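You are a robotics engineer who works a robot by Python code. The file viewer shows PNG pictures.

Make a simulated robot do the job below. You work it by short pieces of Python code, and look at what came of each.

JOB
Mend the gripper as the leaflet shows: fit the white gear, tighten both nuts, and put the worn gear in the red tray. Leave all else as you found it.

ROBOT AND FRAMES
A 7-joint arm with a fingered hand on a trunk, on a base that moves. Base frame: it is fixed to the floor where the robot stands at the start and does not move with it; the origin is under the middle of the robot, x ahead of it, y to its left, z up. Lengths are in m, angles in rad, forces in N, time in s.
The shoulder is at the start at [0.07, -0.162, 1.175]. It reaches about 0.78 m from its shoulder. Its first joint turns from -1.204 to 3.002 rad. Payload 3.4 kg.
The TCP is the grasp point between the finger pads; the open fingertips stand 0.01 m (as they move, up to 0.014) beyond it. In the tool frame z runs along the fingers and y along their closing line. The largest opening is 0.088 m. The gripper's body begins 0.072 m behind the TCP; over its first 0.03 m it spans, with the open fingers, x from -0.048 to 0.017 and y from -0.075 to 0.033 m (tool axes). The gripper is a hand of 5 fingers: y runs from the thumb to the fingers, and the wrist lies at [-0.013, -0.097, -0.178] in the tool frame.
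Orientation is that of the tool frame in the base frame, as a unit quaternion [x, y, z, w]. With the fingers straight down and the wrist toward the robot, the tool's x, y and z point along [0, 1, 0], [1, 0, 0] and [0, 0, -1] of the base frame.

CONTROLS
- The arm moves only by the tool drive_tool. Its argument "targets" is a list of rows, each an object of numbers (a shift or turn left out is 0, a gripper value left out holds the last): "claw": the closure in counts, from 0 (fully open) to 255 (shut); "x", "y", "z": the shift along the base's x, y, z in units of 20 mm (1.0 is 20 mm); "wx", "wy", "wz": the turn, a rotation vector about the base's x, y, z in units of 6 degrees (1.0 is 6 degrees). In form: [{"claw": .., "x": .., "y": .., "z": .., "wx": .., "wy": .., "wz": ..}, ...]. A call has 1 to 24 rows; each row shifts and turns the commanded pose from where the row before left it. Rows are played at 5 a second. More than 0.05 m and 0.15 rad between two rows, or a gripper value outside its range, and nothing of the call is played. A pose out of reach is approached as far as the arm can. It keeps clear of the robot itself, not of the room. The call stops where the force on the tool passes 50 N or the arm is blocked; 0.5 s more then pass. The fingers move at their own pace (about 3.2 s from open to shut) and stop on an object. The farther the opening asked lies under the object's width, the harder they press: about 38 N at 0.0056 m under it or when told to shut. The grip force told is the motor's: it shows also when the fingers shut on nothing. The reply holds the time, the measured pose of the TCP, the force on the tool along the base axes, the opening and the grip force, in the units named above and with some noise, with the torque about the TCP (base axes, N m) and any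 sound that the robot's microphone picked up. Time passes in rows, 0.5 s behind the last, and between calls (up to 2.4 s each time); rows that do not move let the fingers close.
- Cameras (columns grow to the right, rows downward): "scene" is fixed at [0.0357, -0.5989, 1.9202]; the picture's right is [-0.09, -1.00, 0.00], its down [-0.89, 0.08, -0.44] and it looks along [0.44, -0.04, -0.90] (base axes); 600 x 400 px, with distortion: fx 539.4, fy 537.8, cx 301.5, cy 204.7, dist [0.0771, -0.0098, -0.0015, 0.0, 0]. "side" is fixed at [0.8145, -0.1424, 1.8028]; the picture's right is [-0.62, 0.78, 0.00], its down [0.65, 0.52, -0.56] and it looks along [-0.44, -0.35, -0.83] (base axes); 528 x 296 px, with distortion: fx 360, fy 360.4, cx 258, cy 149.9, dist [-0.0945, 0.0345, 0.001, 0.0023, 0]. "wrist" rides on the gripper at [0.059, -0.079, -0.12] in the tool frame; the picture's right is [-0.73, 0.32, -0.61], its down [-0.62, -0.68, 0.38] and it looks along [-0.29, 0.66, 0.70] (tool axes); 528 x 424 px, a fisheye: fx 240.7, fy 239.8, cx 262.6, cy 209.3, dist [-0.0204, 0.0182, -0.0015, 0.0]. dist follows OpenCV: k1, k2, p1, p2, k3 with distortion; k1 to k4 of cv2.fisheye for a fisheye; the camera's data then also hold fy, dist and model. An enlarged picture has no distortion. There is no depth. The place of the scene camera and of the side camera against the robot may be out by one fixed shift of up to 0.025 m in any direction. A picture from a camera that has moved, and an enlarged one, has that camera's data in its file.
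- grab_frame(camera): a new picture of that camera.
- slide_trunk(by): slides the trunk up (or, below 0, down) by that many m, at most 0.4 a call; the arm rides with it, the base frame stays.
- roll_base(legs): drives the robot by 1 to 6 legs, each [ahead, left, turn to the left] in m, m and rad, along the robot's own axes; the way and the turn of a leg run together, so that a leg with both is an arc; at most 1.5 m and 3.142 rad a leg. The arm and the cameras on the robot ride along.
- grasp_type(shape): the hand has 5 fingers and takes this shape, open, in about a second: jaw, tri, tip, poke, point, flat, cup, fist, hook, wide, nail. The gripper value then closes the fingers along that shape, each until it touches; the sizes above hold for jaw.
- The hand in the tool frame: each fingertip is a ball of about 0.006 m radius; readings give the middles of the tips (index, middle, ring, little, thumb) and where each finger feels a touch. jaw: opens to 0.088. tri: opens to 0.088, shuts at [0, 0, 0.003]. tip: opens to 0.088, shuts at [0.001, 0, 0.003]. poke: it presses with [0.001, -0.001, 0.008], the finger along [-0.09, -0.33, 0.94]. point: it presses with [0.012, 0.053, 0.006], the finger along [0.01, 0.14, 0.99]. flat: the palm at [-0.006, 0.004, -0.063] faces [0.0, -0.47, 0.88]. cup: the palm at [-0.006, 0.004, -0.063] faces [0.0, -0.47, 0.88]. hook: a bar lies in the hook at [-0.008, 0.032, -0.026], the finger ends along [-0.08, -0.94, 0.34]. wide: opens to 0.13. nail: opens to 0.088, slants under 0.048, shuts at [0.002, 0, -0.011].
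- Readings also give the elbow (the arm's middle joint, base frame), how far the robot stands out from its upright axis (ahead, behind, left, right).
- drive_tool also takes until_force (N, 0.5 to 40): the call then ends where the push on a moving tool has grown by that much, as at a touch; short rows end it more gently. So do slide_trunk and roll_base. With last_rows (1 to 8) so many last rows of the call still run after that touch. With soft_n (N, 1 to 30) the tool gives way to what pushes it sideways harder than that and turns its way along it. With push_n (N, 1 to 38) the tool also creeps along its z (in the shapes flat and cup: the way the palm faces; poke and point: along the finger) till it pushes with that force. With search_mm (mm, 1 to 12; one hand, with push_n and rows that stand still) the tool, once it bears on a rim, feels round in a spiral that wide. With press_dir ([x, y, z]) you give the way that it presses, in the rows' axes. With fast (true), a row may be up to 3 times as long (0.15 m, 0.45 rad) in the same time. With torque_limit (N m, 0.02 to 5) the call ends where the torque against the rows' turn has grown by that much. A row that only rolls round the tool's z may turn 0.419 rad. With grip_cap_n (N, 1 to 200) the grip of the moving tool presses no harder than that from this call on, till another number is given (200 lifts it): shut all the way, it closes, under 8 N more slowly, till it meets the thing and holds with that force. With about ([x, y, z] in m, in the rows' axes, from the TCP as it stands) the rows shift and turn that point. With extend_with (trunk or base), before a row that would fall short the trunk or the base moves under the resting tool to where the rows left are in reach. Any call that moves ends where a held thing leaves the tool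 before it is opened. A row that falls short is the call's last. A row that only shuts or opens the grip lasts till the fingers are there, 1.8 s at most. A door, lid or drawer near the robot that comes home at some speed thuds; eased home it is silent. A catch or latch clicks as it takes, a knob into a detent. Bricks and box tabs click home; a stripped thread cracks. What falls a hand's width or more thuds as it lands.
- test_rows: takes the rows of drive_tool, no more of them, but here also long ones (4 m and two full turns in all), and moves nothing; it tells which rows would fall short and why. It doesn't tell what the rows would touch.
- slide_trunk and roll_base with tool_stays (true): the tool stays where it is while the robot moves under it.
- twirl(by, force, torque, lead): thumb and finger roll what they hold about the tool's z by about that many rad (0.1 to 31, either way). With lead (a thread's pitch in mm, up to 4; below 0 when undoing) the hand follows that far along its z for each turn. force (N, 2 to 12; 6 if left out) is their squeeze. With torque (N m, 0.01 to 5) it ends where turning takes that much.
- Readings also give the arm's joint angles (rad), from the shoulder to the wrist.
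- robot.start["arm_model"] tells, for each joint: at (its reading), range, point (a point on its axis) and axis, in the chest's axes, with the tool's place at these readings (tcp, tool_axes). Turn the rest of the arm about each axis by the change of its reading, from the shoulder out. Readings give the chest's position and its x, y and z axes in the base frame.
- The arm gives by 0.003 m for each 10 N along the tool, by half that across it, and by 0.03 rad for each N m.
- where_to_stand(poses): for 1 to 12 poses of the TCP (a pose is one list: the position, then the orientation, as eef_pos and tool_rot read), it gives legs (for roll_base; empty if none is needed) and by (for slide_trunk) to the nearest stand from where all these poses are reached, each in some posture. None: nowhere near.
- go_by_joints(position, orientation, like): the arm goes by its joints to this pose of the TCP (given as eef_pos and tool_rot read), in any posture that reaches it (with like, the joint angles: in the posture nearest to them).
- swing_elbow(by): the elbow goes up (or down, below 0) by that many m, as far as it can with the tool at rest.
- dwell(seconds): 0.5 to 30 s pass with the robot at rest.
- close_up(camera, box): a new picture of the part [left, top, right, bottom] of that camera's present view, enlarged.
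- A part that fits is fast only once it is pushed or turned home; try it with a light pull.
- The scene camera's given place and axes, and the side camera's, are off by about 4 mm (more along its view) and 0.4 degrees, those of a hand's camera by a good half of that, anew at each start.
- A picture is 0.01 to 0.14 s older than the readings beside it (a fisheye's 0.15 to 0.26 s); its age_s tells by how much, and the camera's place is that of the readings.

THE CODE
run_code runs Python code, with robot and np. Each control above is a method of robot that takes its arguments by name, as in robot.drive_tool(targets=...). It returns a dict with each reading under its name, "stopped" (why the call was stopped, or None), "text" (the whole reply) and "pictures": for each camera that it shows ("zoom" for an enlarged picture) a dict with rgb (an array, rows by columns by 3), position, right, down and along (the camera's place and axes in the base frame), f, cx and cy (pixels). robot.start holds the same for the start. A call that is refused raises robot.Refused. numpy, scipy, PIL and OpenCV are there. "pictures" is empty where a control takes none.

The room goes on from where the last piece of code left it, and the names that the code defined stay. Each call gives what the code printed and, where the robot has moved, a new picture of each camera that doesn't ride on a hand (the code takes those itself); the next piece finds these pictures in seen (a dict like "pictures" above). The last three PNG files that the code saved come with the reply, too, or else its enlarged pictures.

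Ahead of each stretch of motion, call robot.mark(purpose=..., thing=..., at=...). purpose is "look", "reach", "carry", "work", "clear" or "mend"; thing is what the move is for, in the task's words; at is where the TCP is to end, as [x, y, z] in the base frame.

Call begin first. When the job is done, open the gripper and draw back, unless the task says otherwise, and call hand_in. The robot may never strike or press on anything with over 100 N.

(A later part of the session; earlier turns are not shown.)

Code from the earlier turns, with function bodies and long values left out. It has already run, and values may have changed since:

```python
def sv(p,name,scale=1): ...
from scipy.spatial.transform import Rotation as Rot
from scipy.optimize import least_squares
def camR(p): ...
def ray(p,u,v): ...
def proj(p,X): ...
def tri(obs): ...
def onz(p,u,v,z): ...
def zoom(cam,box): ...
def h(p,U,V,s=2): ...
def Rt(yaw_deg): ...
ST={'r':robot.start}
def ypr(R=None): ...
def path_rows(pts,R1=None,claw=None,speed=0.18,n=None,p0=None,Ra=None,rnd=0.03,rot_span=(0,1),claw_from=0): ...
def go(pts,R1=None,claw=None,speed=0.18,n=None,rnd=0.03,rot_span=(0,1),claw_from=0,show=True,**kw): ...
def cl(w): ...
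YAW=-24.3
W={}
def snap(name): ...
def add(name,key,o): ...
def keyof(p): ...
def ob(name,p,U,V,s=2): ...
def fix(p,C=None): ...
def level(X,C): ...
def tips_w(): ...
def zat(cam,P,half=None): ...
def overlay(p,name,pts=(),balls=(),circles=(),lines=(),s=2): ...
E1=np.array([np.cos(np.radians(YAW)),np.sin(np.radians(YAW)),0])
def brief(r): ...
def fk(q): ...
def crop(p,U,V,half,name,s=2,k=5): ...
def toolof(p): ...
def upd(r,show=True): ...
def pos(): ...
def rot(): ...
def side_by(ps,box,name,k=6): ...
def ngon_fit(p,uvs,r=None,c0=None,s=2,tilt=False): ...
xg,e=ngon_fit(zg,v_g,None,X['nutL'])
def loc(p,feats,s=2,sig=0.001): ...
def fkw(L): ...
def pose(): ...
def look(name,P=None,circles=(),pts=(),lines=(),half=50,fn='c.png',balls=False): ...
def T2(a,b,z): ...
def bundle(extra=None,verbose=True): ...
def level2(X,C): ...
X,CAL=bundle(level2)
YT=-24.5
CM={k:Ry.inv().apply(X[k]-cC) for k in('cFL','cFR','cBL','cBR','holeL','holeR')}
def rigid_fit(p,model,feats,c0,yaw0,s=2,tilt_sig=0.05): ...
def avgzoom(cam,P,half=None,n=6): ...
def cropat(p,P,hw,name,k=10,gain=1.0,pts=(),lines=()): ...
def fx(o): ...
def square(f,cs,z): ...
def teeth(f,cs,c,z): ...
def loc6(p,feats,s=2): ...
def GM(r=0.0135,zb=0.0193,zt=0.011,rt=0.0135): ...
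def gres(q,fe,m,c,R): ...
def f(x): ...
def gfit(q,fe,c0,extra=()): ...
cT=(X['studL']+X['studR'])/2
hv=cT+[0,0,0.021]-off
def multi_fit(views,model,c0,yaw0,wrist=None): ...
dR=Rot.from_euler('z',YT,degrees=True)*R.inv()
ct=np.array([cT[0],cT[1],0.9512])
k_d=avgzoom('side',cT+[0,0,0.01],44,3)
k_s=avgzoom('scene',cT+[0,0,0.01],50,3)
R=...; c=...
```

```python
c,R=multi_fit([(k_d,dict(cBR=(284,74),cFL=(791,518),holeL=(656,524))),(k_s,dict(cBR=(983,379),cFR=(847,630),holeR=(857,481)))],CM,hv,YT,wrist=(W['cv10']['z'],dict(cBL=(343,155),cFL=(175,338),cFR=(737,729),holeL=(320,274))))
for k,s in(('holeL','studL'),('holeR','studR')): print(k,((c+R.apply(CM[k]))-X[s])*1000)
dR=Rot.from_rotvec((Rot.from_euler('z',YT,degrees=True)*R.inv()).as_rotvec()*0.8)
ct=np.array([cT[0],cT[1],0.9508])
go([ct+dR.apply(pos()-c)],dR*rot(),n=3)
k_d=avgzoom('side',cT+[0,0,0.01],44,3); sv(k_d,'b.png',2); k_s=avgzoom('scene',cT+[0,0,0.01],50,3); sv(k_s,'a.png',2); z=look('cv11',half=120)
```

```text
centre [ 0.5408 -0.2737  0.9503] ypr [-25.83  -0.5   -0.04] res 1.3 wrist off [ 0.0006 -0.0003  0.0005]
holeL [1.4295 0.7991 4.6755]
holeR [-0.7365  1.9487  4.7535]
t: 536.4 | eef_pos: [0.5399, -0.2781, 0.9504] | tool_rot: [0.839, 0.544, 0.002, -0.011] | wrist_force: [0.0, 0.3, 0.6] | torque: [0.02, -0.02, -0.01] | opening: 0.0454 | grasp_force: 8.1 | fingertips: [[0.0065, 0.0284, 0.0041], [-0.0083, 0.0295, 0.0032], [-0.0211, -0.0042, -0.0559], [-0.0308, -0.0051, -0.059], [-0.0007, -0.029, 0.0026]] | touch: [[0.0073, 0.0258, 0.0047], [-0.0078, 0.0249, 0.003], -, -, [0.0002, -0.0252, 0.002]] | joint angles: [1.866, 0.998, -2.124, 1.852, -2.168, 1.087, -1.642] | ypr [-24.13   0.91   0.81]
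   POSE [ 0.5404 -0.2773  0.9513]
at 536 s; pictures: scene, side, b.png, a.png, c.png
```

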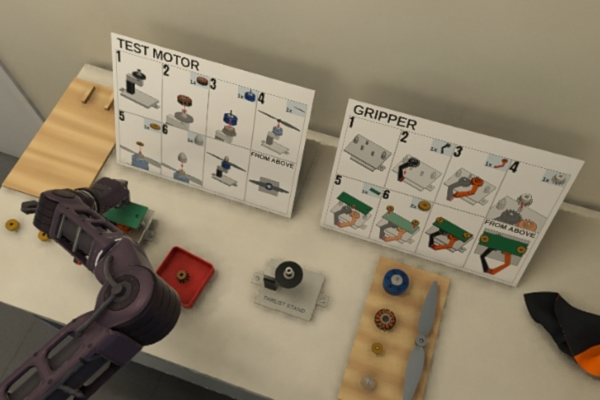

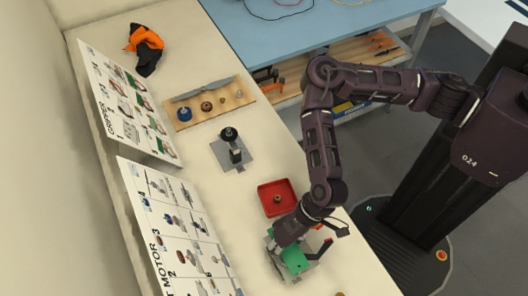

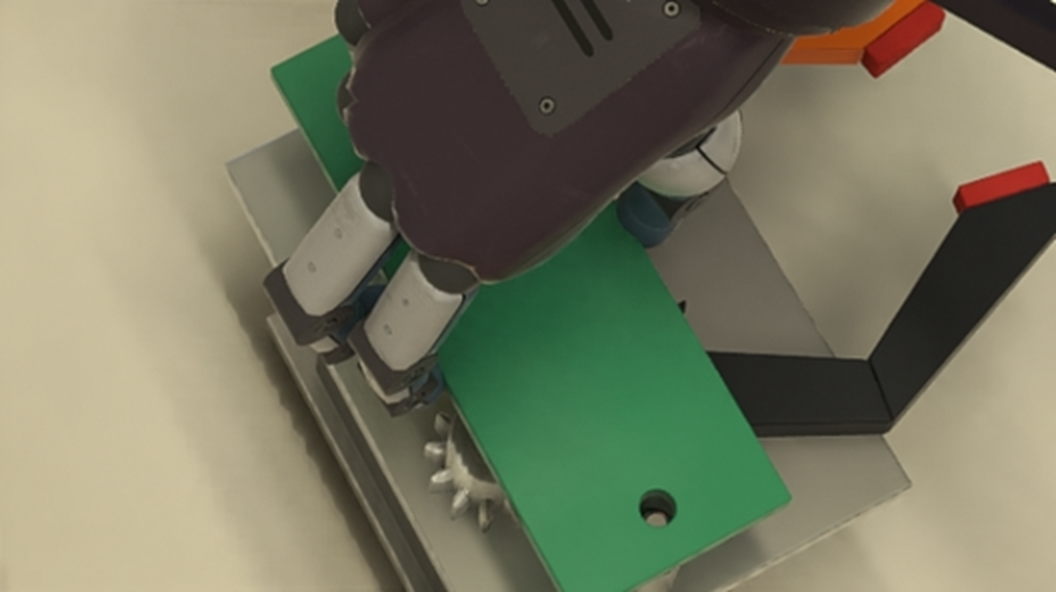

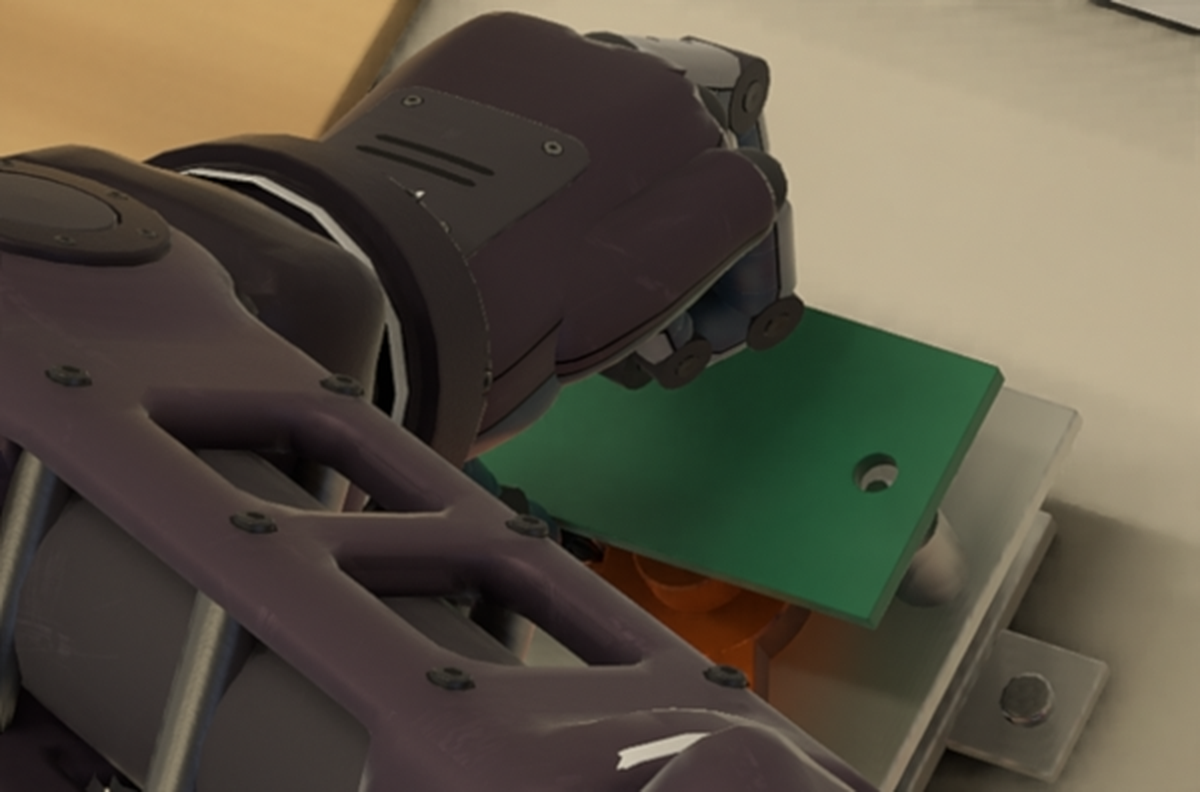

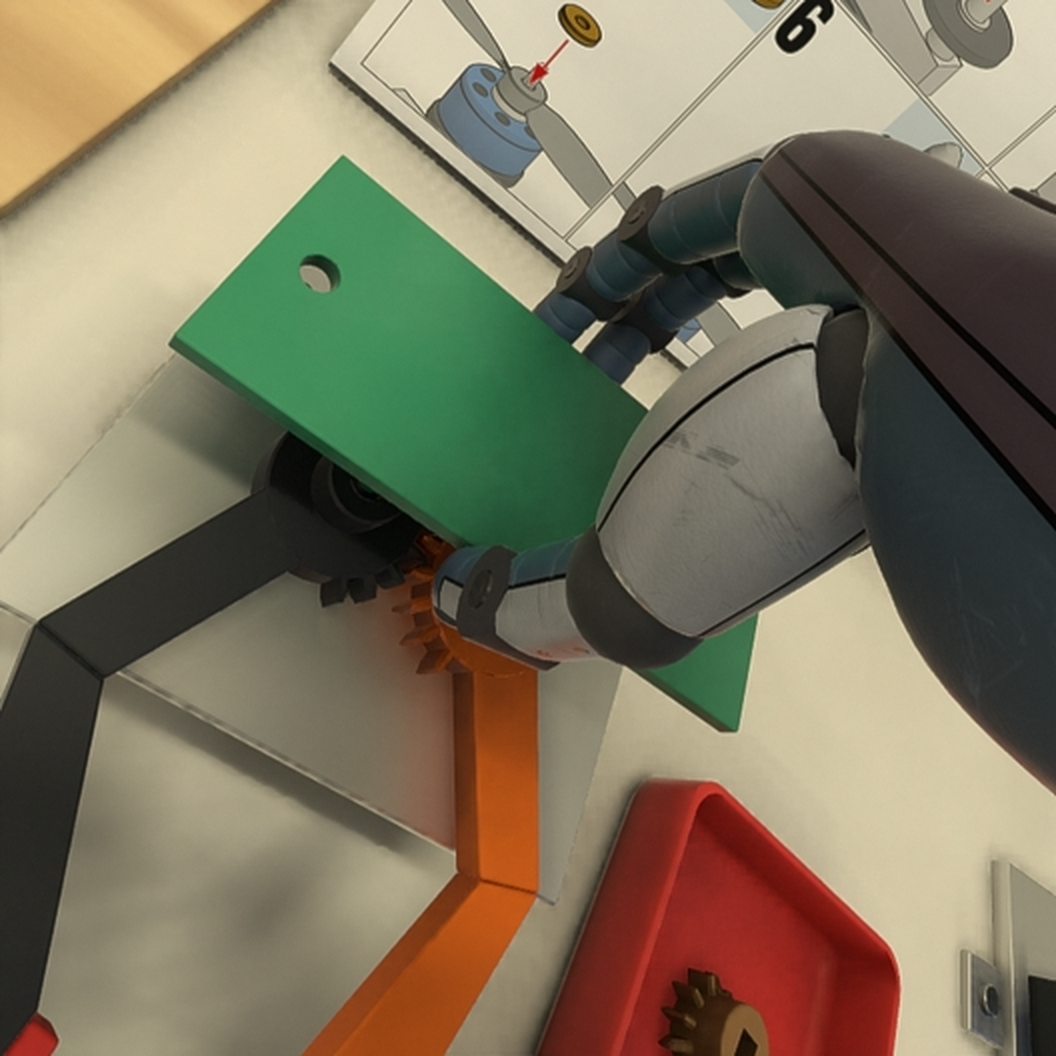

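```python
c,R=multi_fit([(k_d,dict(cBR=(271,68),cFL=(791,497),holeL=(658,508))),(k_s,dict(cBR=(998,367),cFR=(871,621),holeR=(875,473)))],CM,hv,YT,wrist=(W['cv11']['z'],dict(cBL=(345,155),cFL=(177,336),cFR=(736,731),holeL=(321,274))))
for k,s in(('holeL','studL'),('holeR','studR')): print(k,((c+R.apply(CM[k]))-X[s])*1000)
```

```text
centre [ 0.5402 -0.2763  0.9523] ypr [-24.28   0.18   0.82] res 3.6 wrist off [ 0.0008 -0.0003 -0.0004]
holeL [-0.4472 -1.1346  7.4425]
holeR [-0.0263 -1.1818  5.932 ]
at 536 s; pictures: none, as the robot has not moved
```

```python
P4=pos()
rows=[{'x':0.005,'y':0.035,'z':-0.03}]+[{'z':-0.07}]*3+[{'z':-0.1}]*7
upd(robot.drive_tool(targets=rows,until_force=2.5)); print(pos()-P4)
k_d=avgzoom('side',cT+[0,0,0.01],44,3); overlay(k_d,'b.png',pts=[X[k] for k in CM]); k_s=avgzoom('scene',cT+[0,0,0.01],50,3); overlay(k_s,'a.png',pts=[X[k] for k in CM]); z=look('cv12',half=120)
```

```text
t: 539.2 | eef_pos: [0.5403, -0.2776, 0.9349] | tool_rot: [0.839, 0.544, 0.002, -0.011] | wrist_force: [0.4, -0.1, 0.1] | torque: [0.03, -0.01, 0.0] | opening: 0.0454 | grasp_force: 7.6 | fingertips: [[0.0065, 0.0284, 0.0041], [-0.0083, 0.0295, 0.0032], [-0.0211, -0.0042, -0.0559], [-0.0308, -0.0051, -0.059], [-0.001, -0.0292, 0.0029]] | touch: [[0.0073, 0.0252, 0.0028], [-0.0075, 0.0248, 0.003], -, -, [-0.0008, -0.0247, 0.0015]] | joint angles: [1.826, 0.99, -2.126, 1.843, -2.206, 1.066, -1.613] | stopped in row 11: the force on the tool changed by as much as was asked; the commanded pose now lies on the row's line, as far along as the tool got | ypr [-24.2    0.84   0.88]
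   POSE [ 0.5405 -0.2763  0.9365]
[ 0.0001  0.001  -0.0148]
at 539 s; pictures: scene, side, b.png, a.png, c.png
```

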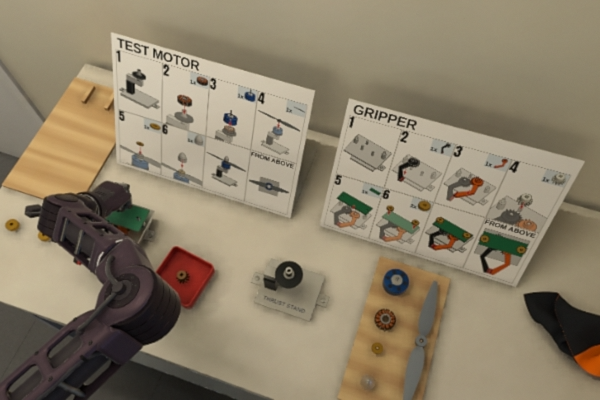

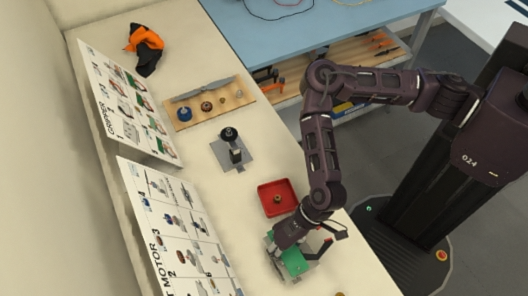

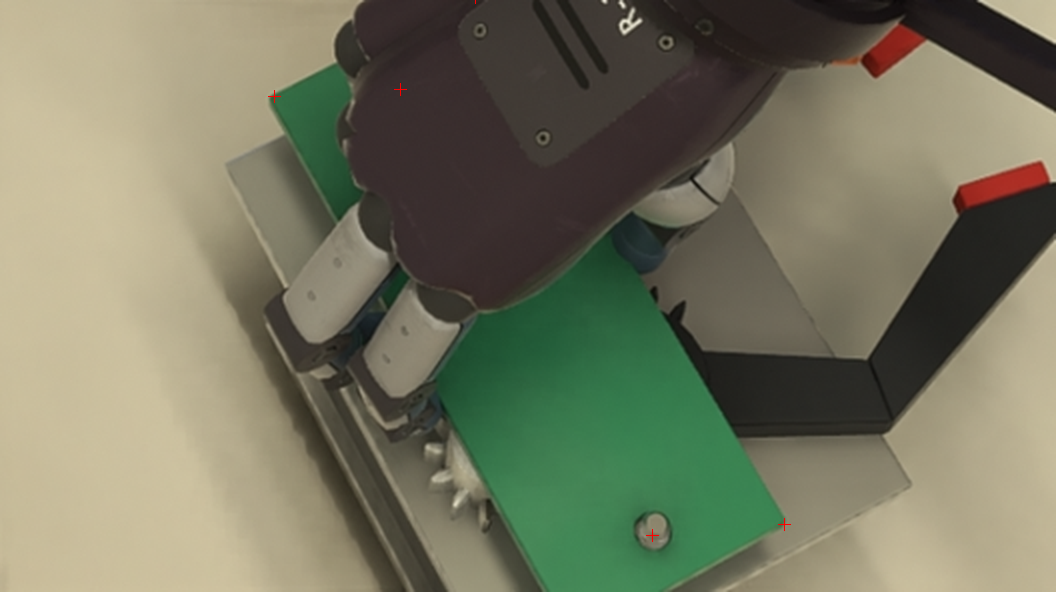

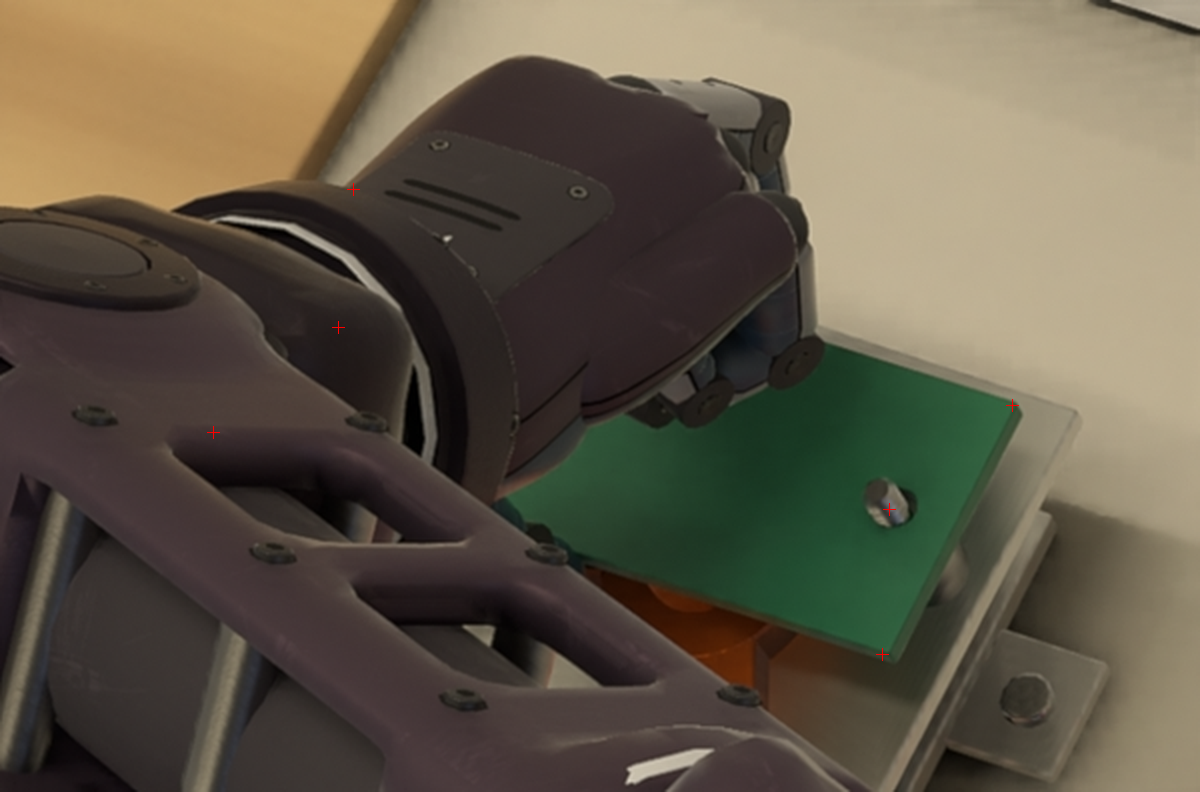

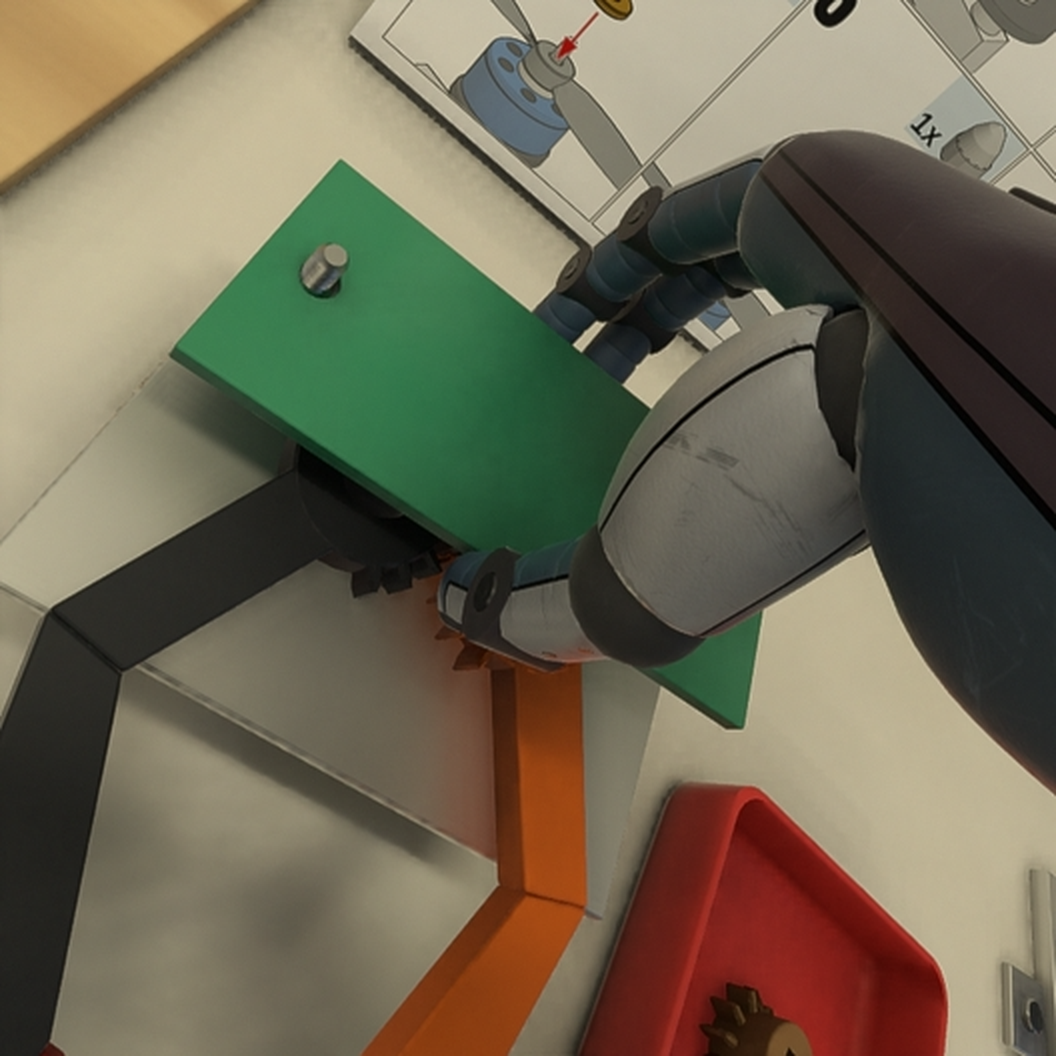

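```python
robot.mark(purpose='clear',thing='green cover',at=list(pos()+[0,0,0.045]))
upd(robot.drive_tool(targets=[{'claw':cl(0.060)}]))
gB=np.array([X['nutB'][0],X['nutB'][1],0.8642])+0.0006*E1
robot.mark(purpose='reach',thing='right nut',at=list(gB))
go([pos()+[0,0,0.05],T2(0.565,0.07,0.98),gB+[0,0,0.10],gB+[0,0,0.038]],Rt(YAW),speed=0.18,rnd=0.035)
upd(robot.grasp_type(shape='tip'))
z=look('B2',P=X['nutB'],half=60,circles=[(X['nutB'],0.0122)],pts=[X['nutB']])
k_d=avgzoom('side',cT,50,3); overlay(k_d,'b.png',pts=[X[k] for k in CM]); k_s=avgzoom('scene',cT,50,3); overlay(k_s,'a.png',pts=[X[k] for k in CM])
```

```text
t: 540.6 | eef_pos: [0.5403, -0.2775, 0.9346] | tool_rot: [0.839, 0.544, 0.002, -0.011] | wrist_force: [0.2, -0.1, -0.1] | mean force: [0.05, 0.08, 0.39] | torque: [0.0, -0.01, 0.01] | opening: 0.0617 | grasp_force: 0.0 | fingertips: [[0.0067, 0.0363, 0.0039], [-0.0088, 0.0363, 0.0025], [-0.0213, -0.0057, -0.0469], [-0.0317, -0.0059, -0.0532], [0.0003, -0.0373, 0.0025]] | joint angles: [1.826, 0.99, -2.126, 1.843, -2.204, 1.066, -1.613] | ypr [-24.22   0.91   0.89]
   POSE [ 0.5403 -0.2762  0.9363]
t: 543.2 | eef_pos: [0.5361, -0.1094, 0.8997] | tool_rot: [0.84, 0.543, 0.001, -0.003] | wrist_force: [0.7, 1.0, -0.1] | torque: [-0.03, 0.0, -0.01] | opening: 0.0617 | grasp_force: 0.0 | fingertips: [[0.0067, 0.0363, 0.0039], [-0.0088, 0.0363, 0.0025], [-0.0209, -0.0064, -0.0462], [-0.0294, -0.0074, -0.052], [0.0003, -0.0373, 0.0025]] | joint angles: [1.77, 0.492, -2.189, 1.843, -2.218, 1.215, -1.121] | ypr [-24.29   0.08   0.2 ]
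   POSE [ 0.536  -0.1094  0.9005]
t: 544.1 | eef_pos: [0.5358, -0.1097, 0.8995] | tool_rot: [0.84, 0.543, 0.001, -0.003] | wrist_force: [-0.2, -0.6, 0.6] | torque: [0.02, 0.0, -0.03] | opening: 0.0834 | grasp_force: 0.1 | fingertips: [[-0.0003, 0.0496, 0.0024], [-0.0073, -0.0023, -0.0362], [-0.0209, -0.0064, -0.0462], [-0.0294, -0.0074, -0.052], [0.0001, -0.05, 0.0008]] | joint angles: [1.77, 0.494, -2.189, 1.845, -2.22, 1.215, -1.121] | ypr [-24.27   0.07   0.22]
   POSE [ 0.5358 -0.1098  0.9005]
at 544 s; pictures: scene, side, c.png, b.png, a.png
```

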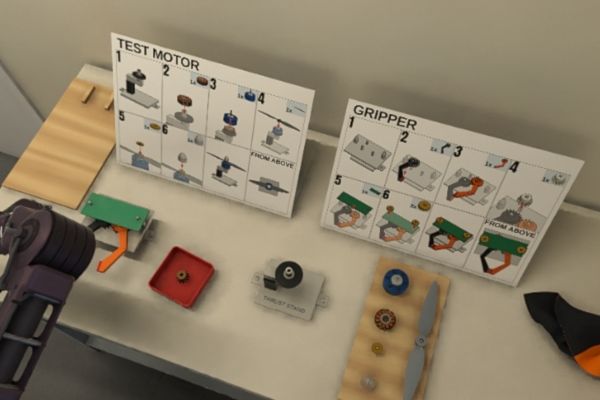

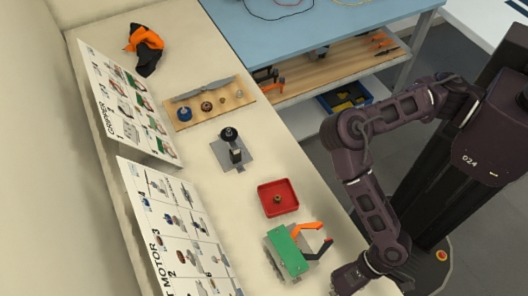

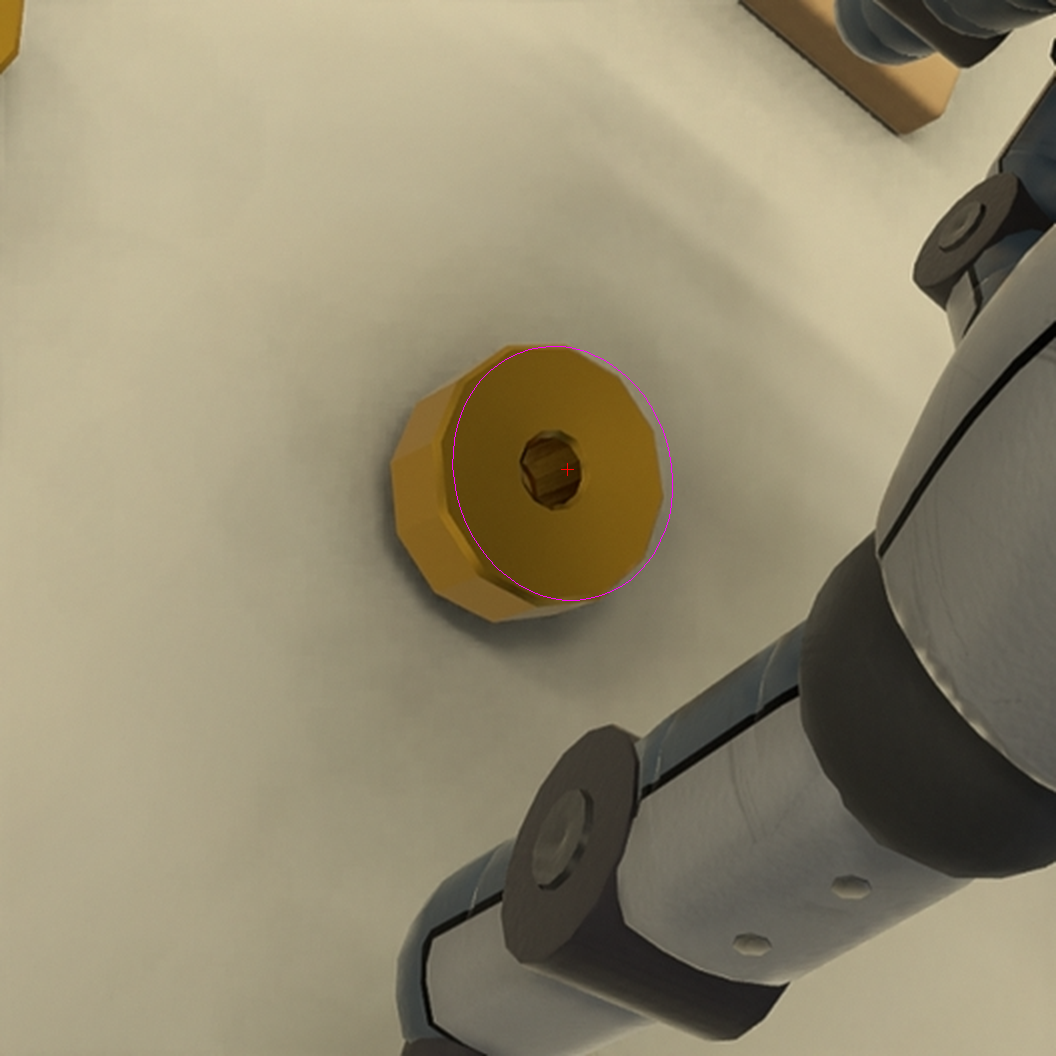

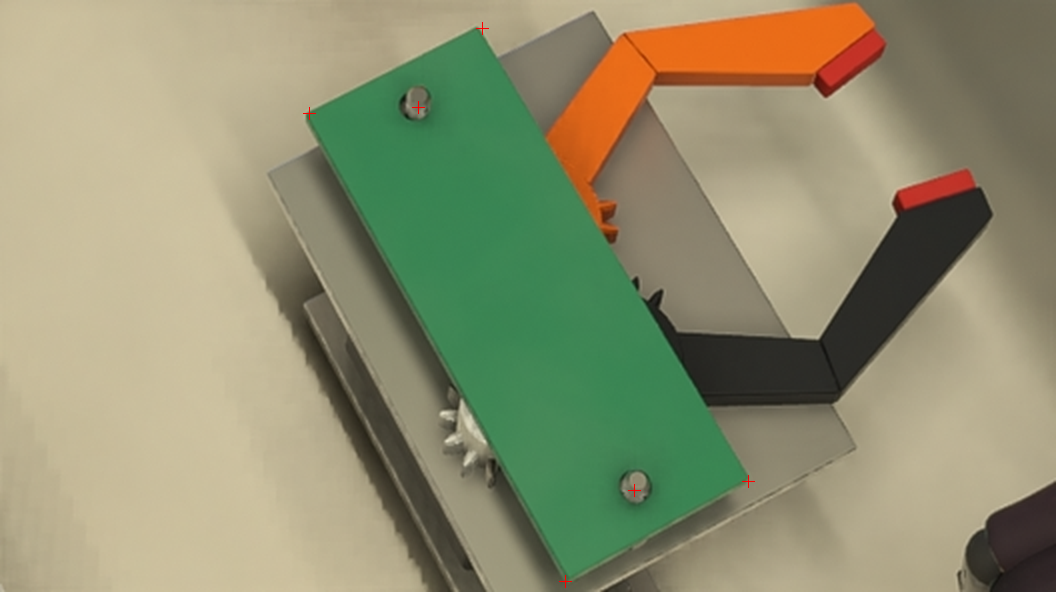

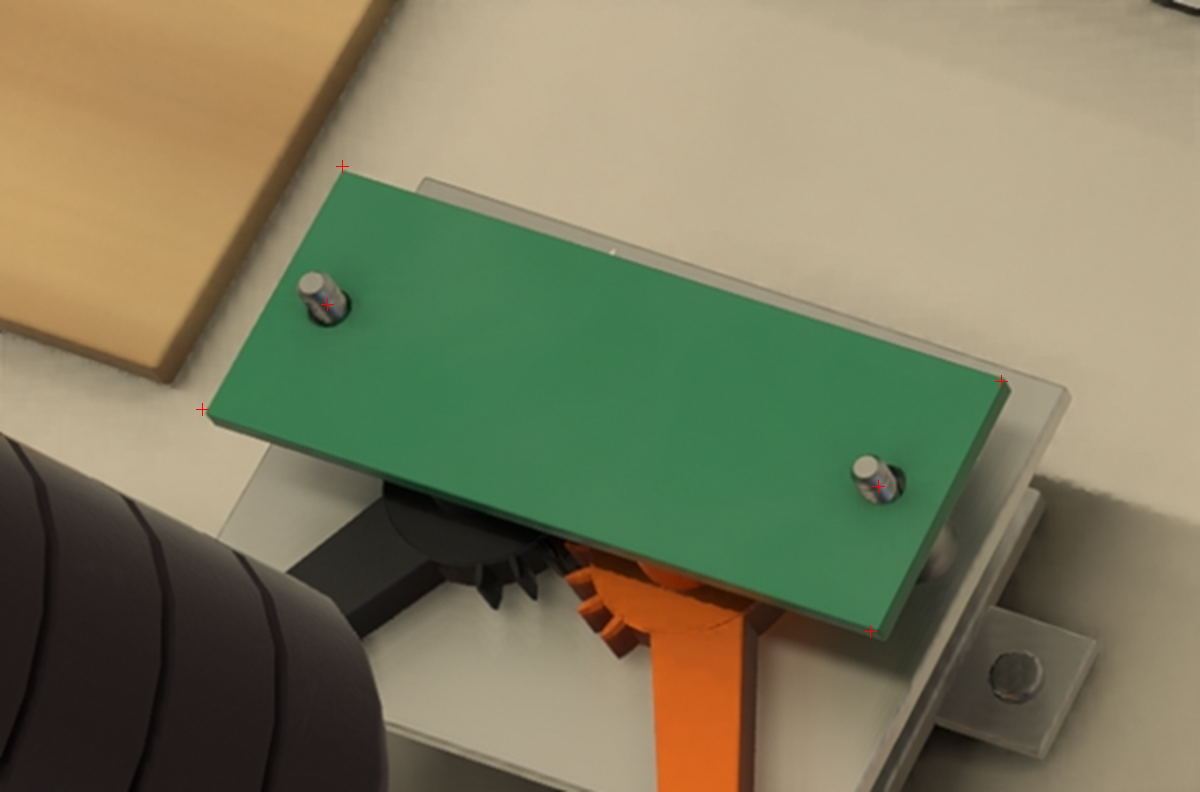

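```python
c,R=multi_fit([(k_d,dict(cBR=(306,114),cFL=(749,478),cFR=(478,27),cBL=(569,577))),(k_s,dict(cBR=(1006,380),cFR=(877,631),cBL=(344,171),cFL=(207,413)))],CM,cT,YT)
X0_=dict(X)
for k in CM: X[k]=np.array([c[0],c[1],0.9372])+Rot.from_euler('z',R.as_euler('ZYX')[0]).apply(CM[k])
nb=onz(*h(fix(W['B2']['z']),556,470),0.8662); print(nb,ST['Pc'],pos())
tg=np.r_[(0.5*(nb+(pos()-ST['Pc']))+0.5*X['nutB'])[:2],0.8645]+0.0006*E1
go([tg+[0,0,0.015],tg],Rt(YAW),claw=cl(0.036),n=9,rnd=0.005)
z=look('B3',half=50,balls=True)
```

```text
centre [ 0.5401 -0.2756  0.937 ] ypr [-23.95   0.07   0.07] res 1.8 wrist off [0. 0. 0.]
[ 0.5355 -0.1085  0.8662] [ 0.5359 -0.1091  0.8988] [ 0.5358 -0.1098  0.9005]
t: 546.3 | eef_pos: [0.5358, -0.1118, 0.8628] | tool_rot: [0.84, 0.543, 0.001, 0.003] | wrist_force: [0.1, -0.4, -0.3] | torque: [0.02, 0.01, 0.02] | opening: 0.0367 | grasp_force: 0.0 | fingertips: [[-0.0003, 0.0243, 0.0035], [-0.0071, -0.0034, -0.0394], [-0.0205, -0.0063, -0.0474], [-0.0299, -0.0061, -0.0509], [-0.0003, -0.0245, 0.0031]] | joint angles: [1.684, 0.469, -2.213, 1.796, -2.304, 1.194, -1.075] | ypr [-24.24  -0.38  -0.11]
   POSE [ 0.5366 -0.1112  0.8643]
at 546 s; pictures: scene, side, c.png
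```

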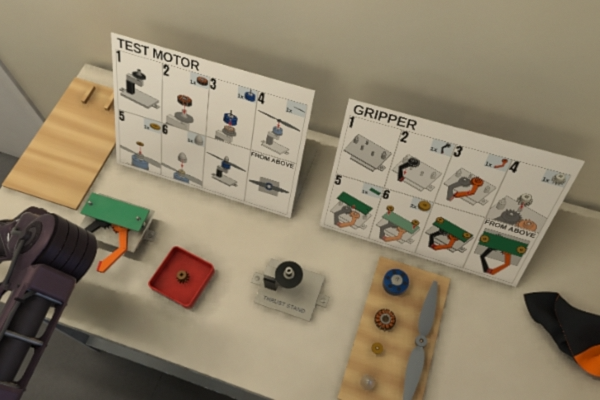

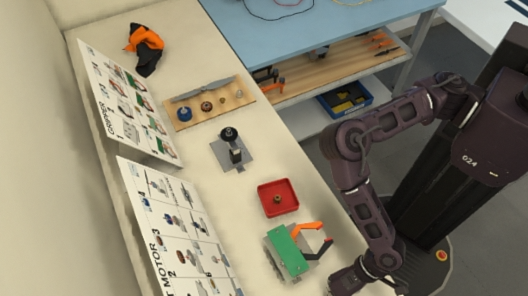

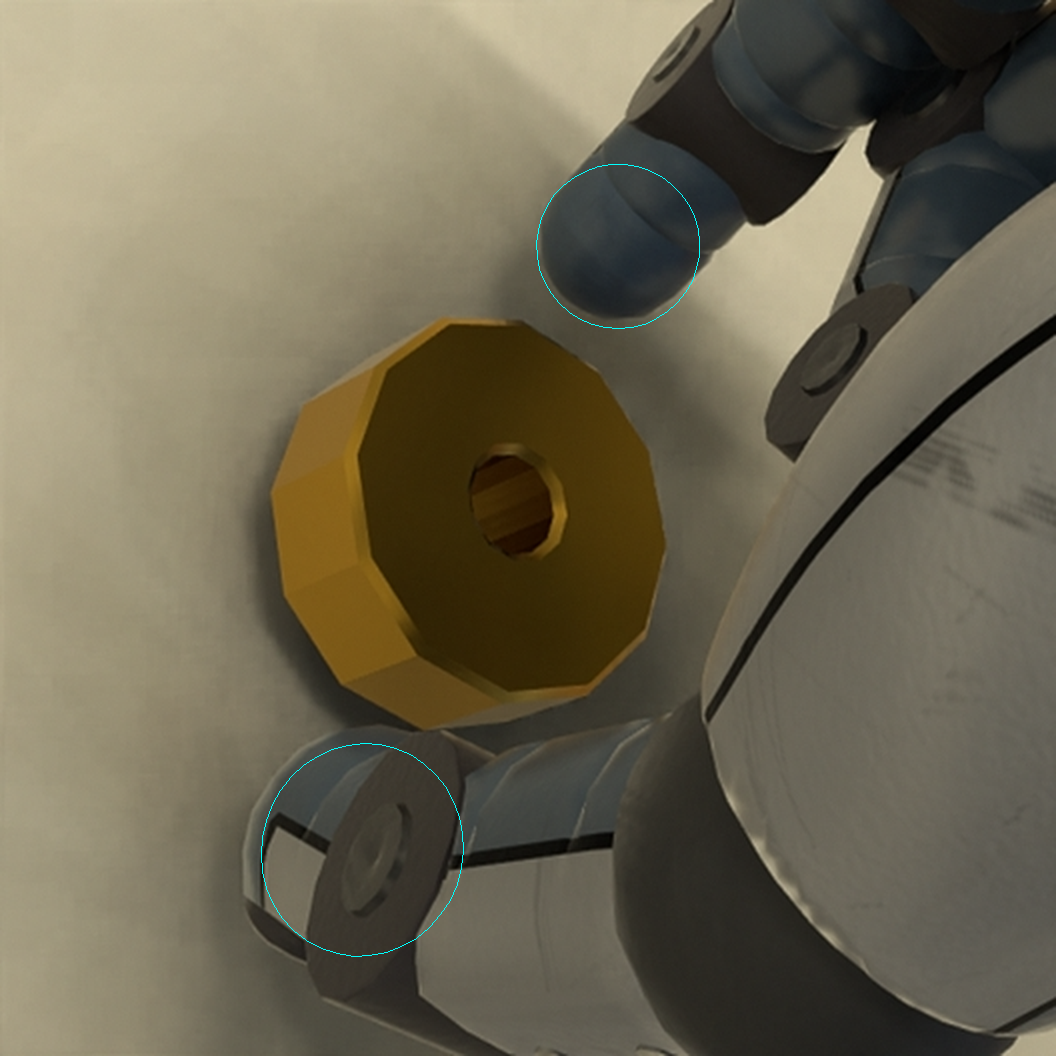

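```python
nb=onz(*h(fix(W['B3']['z']),518,502),ST['Pc'][2]+0.0024); t_=ST['Rc'].inv().apply(nb-ST['Pc']); print(t_)
v={0:(373,556),1:(358,455),2:(386,371),3:(446,325),4:(522,324),5:(595,369),6:(649,450),7:(665,547),8:(644,634),9:(586,686),10:(504,691)}
x2,e=ngon_fit(W['B3']['z'],v,xg[4],nb); print(x2,e,ST['Rc'].inv().apply(x2[:3]-ST['Pc']))
d=0.7*rot().apply([t_[0]-0.0003,t_[1]+0.0008,0])
upd(robot.drive_tool(targets=[{'x':d[0]/0.02,'y':d[1]/0.02},{'claw':255},{},{}],grip_cap_n=10))
z=look('B4',half=50,fn='a.png')
if ST['r']['opening']>0.014:
    hv=np.r_[X['studR'][:2],0.966]+0.001*E1
    robot.mark(purpose='carry',thing='right nut',at=[hv[0],hv[1],0.953])
    go([pos()+[0,0,0.10],T2(0.575,0.04,0.992),hv+[0,0,0.026],hv],Rt(YAW),speed=0.16,rnd=0.035,grip_cap_n=10)
    z=look('B5',half=70)
    k_s=avgzoom('scene',hv,50,3); sv(k_s,'b.png',2)
```

```text
[ 0.0019 -0.0022 -0.0024]
[ 0.5369 -0.108   0.8658  2.044   0.      0.      0.    ] 1.0333546435998904 [ 0.002  -0.0022 -0.0022]
t: 548.2 | eef_pos: [0.5357, -0.1089, 0.8632] | tool_rot: [0.84, 0.543, 0.001, 0.003] | wrist_force: [-0.3, 0.0, -1.1] | mean force: [-0.07, 0.04, -0.06] | torque: [0.0, -0.02, 0.01] | opening: 0.0205 | grasp_force: 10.1 | fingertips: [[0.0003, 0.0165, 0.0031], [-0.0071, -0.0031, -0.046], [-0.0195, -0.0074, -0.0521], [-0.0291, -0.0063, -0.0566], [-0.0002, -0.0164, 0.0034]] | touch: [[0.0001, 0.0128, 0.0029], -, -, -, [0.0002, -0.0112, 0.0034]] | joint angles: [1.684, 0.466, -2.211, 1.794, -2.302, 1.197, -1.075] | ypr [-24.26  -0.48  -0.12]
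   POSE [ 0.5363 -0.1096  0.8645]
t: 551.8 | eef_pos: [0.5195, -0.3232, 0.9643] | tool_rot: [0.839, 0.543, -0.001, -0.001] | wrist_force: [-0.2, -0.2, -0.7] | torque: [0.01, 0.01, 0.01] | opening: 0.0205 | grasp_force: 10.3 | fingertips: [[0.0003, 0.0165, 0.0031], [-0.0071, -0.0026, -0.0495], [-0.0209, -0.0036, -0.0552], [-0.0309, -0.0044, -0.0588], [-0.0002, -0.0164, 0.0034]] | touch: [[0.0001, 0.0135, 0.0028], -, -, -, [0.0002, -0.0123, 0.0028]] | joint angles: [1.943, 1.145, -2.157, 1.901, -2.166, 1.086, -1.763] | ypr [-24.19   0.02  -0.21]
   POSE [ 0.5192 -0.3231  0.9652]
at 552 s; pictures: scene, side, a.png, c.png, b.png
```

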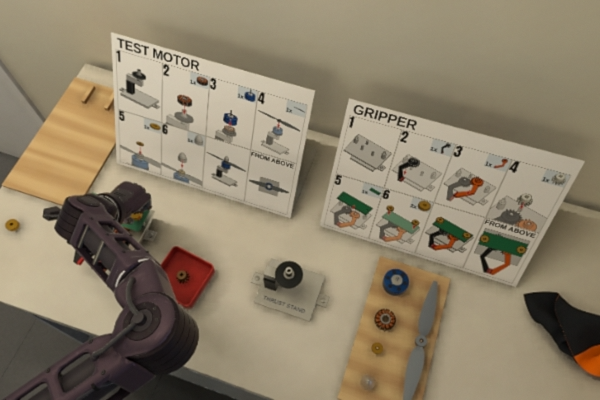

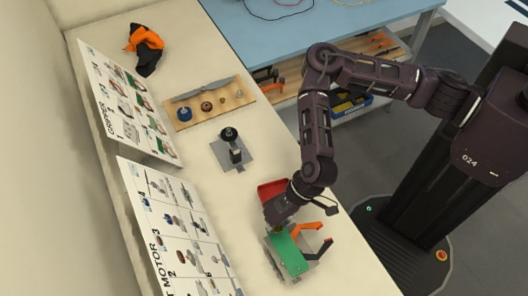

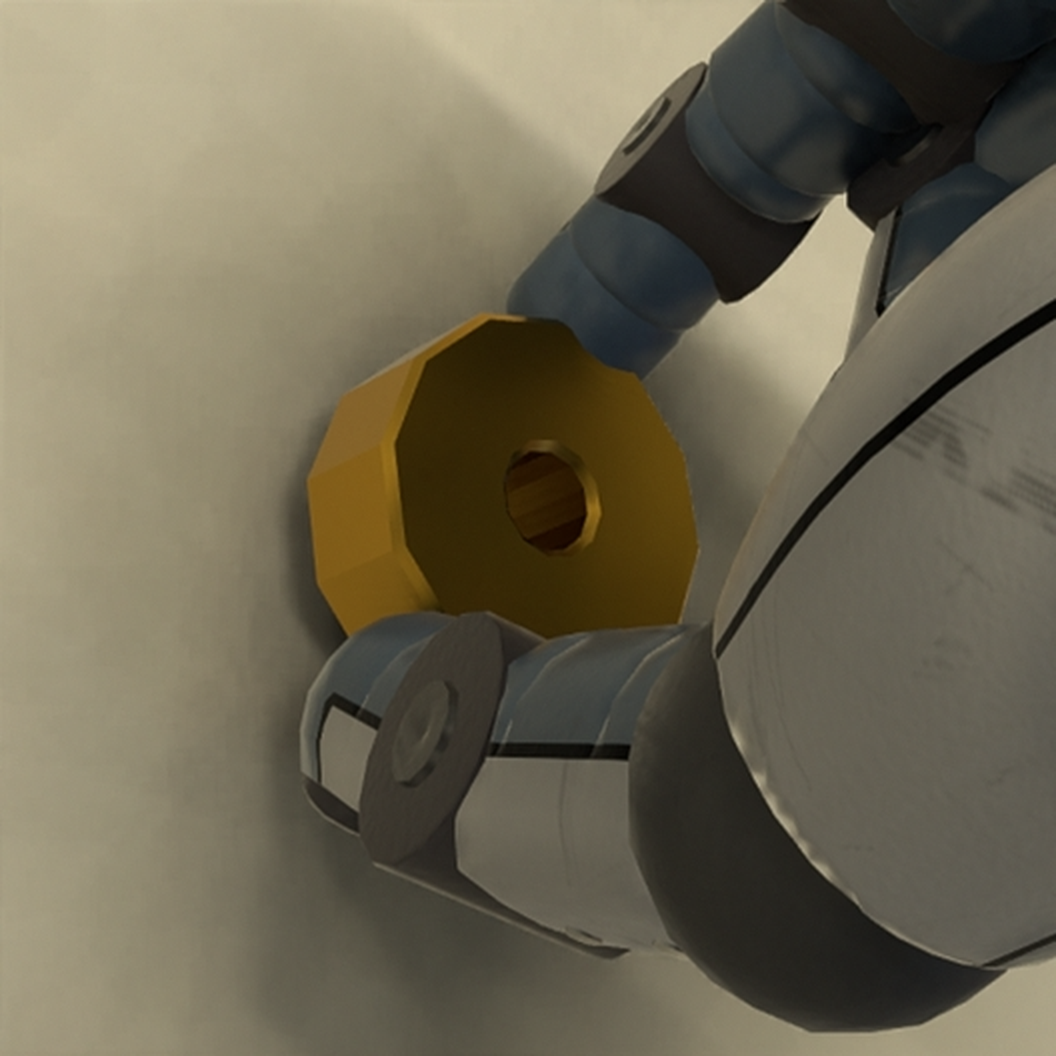

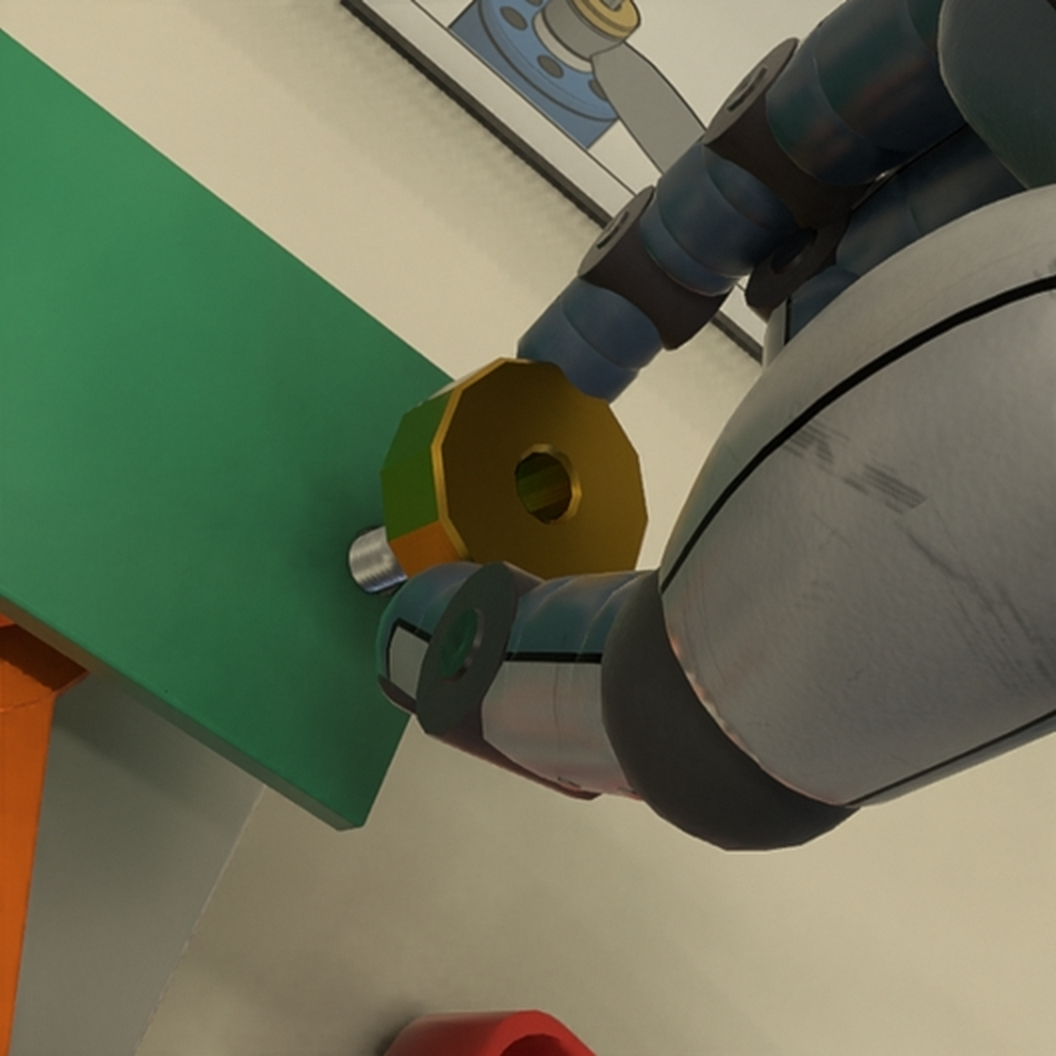

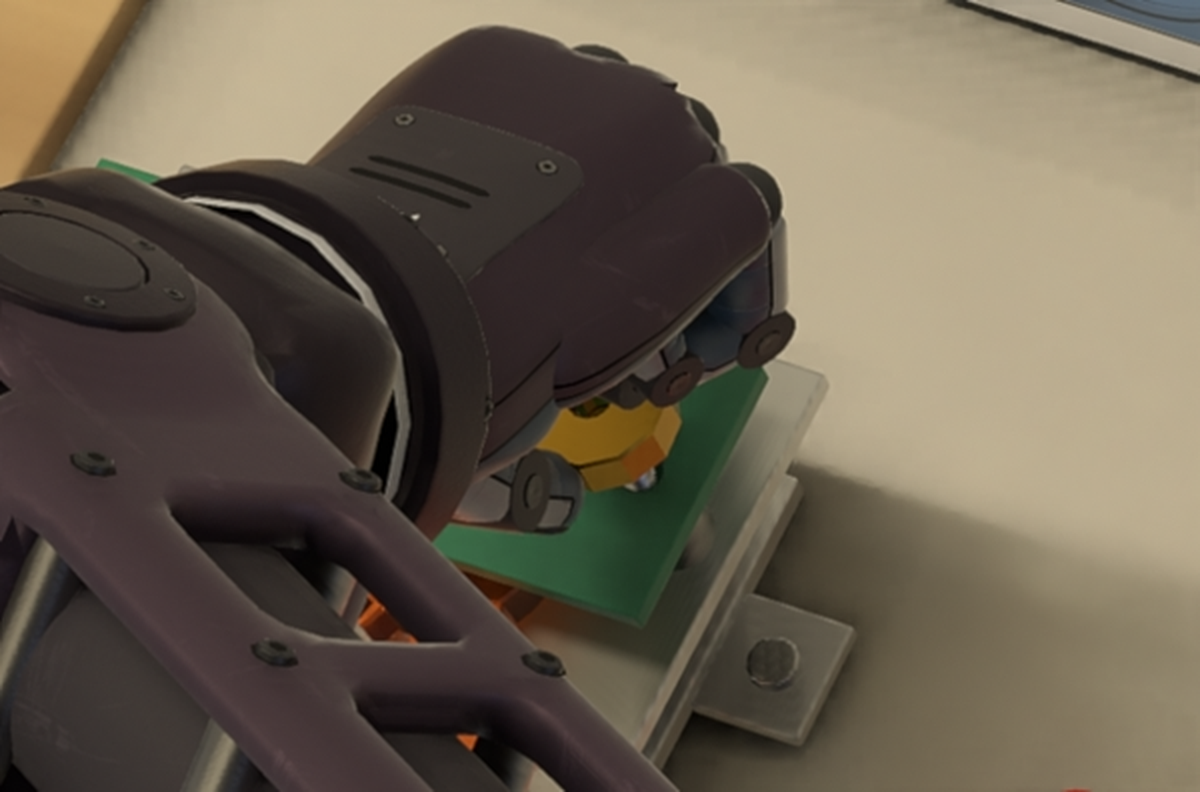

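```python
Pt,Rr,q=loc6(W['B5']['z'],dict(cFR=(362,825),holeR=(376,560)))
def fixq(q):
    return q
_fix=fix
def ngon_q(q,v,c0):
    global fix
    fix=lambda p,C=None:p
    try: return ngon_fit(q,v,xg[4],c0,tilt=True)
    finally: fix=_fix
x2,e=ngon_q(q,{0:(451,520),1:(441,451),2:(462,392),3:(505,361),4:(558,364),6:(637,456),7:(647,521)},Pt+[0,0,0.003]); print(x2[:3],np.degrees(x2[5:7]),e)
nt,e=tri([h(q,549,484),h(fix(k_s),590,400)]); print(nt,e,(nt-X['studR'])*1000,Rr.inv().apply(nt-Pt))
cropat(k_s,nt-[0,0,0.006],50,'a.png',pts=[nt],lines=[[nt+0.0122*np.array([np.cos(t),np.sin(t),0]) for t in np.linspace(0,6.3,50)]])
k_d=avgzoom('side',hv,44,3);cropat(k_d,nt-[0,0,0.006],50,'b.png',pts=[nt],lines=[[nt+0.0122*np.array([np.cos(t),np.sin(t),0]) for t in np.linspace(0,6.3,50)]]);
```

```text
true tool [ 0.5194 -0.3238  0.9657] [-24.2   -0.07  -0.2 ] res 1.28 true-fused [ 0.2 -0.7  0.5]
[ 0.5176 -0.3218  0.971 ] [ 2.5304 -0.0718] 0.36618746109303935
[ 0.5184 -0.3236  0.9683] [0.0005, 0.0005] [-0.1476 -0.5237 22.6152] [-0.0002 -0.001  -0.0026]
at 552 s; pictures: a.png, b.png
```

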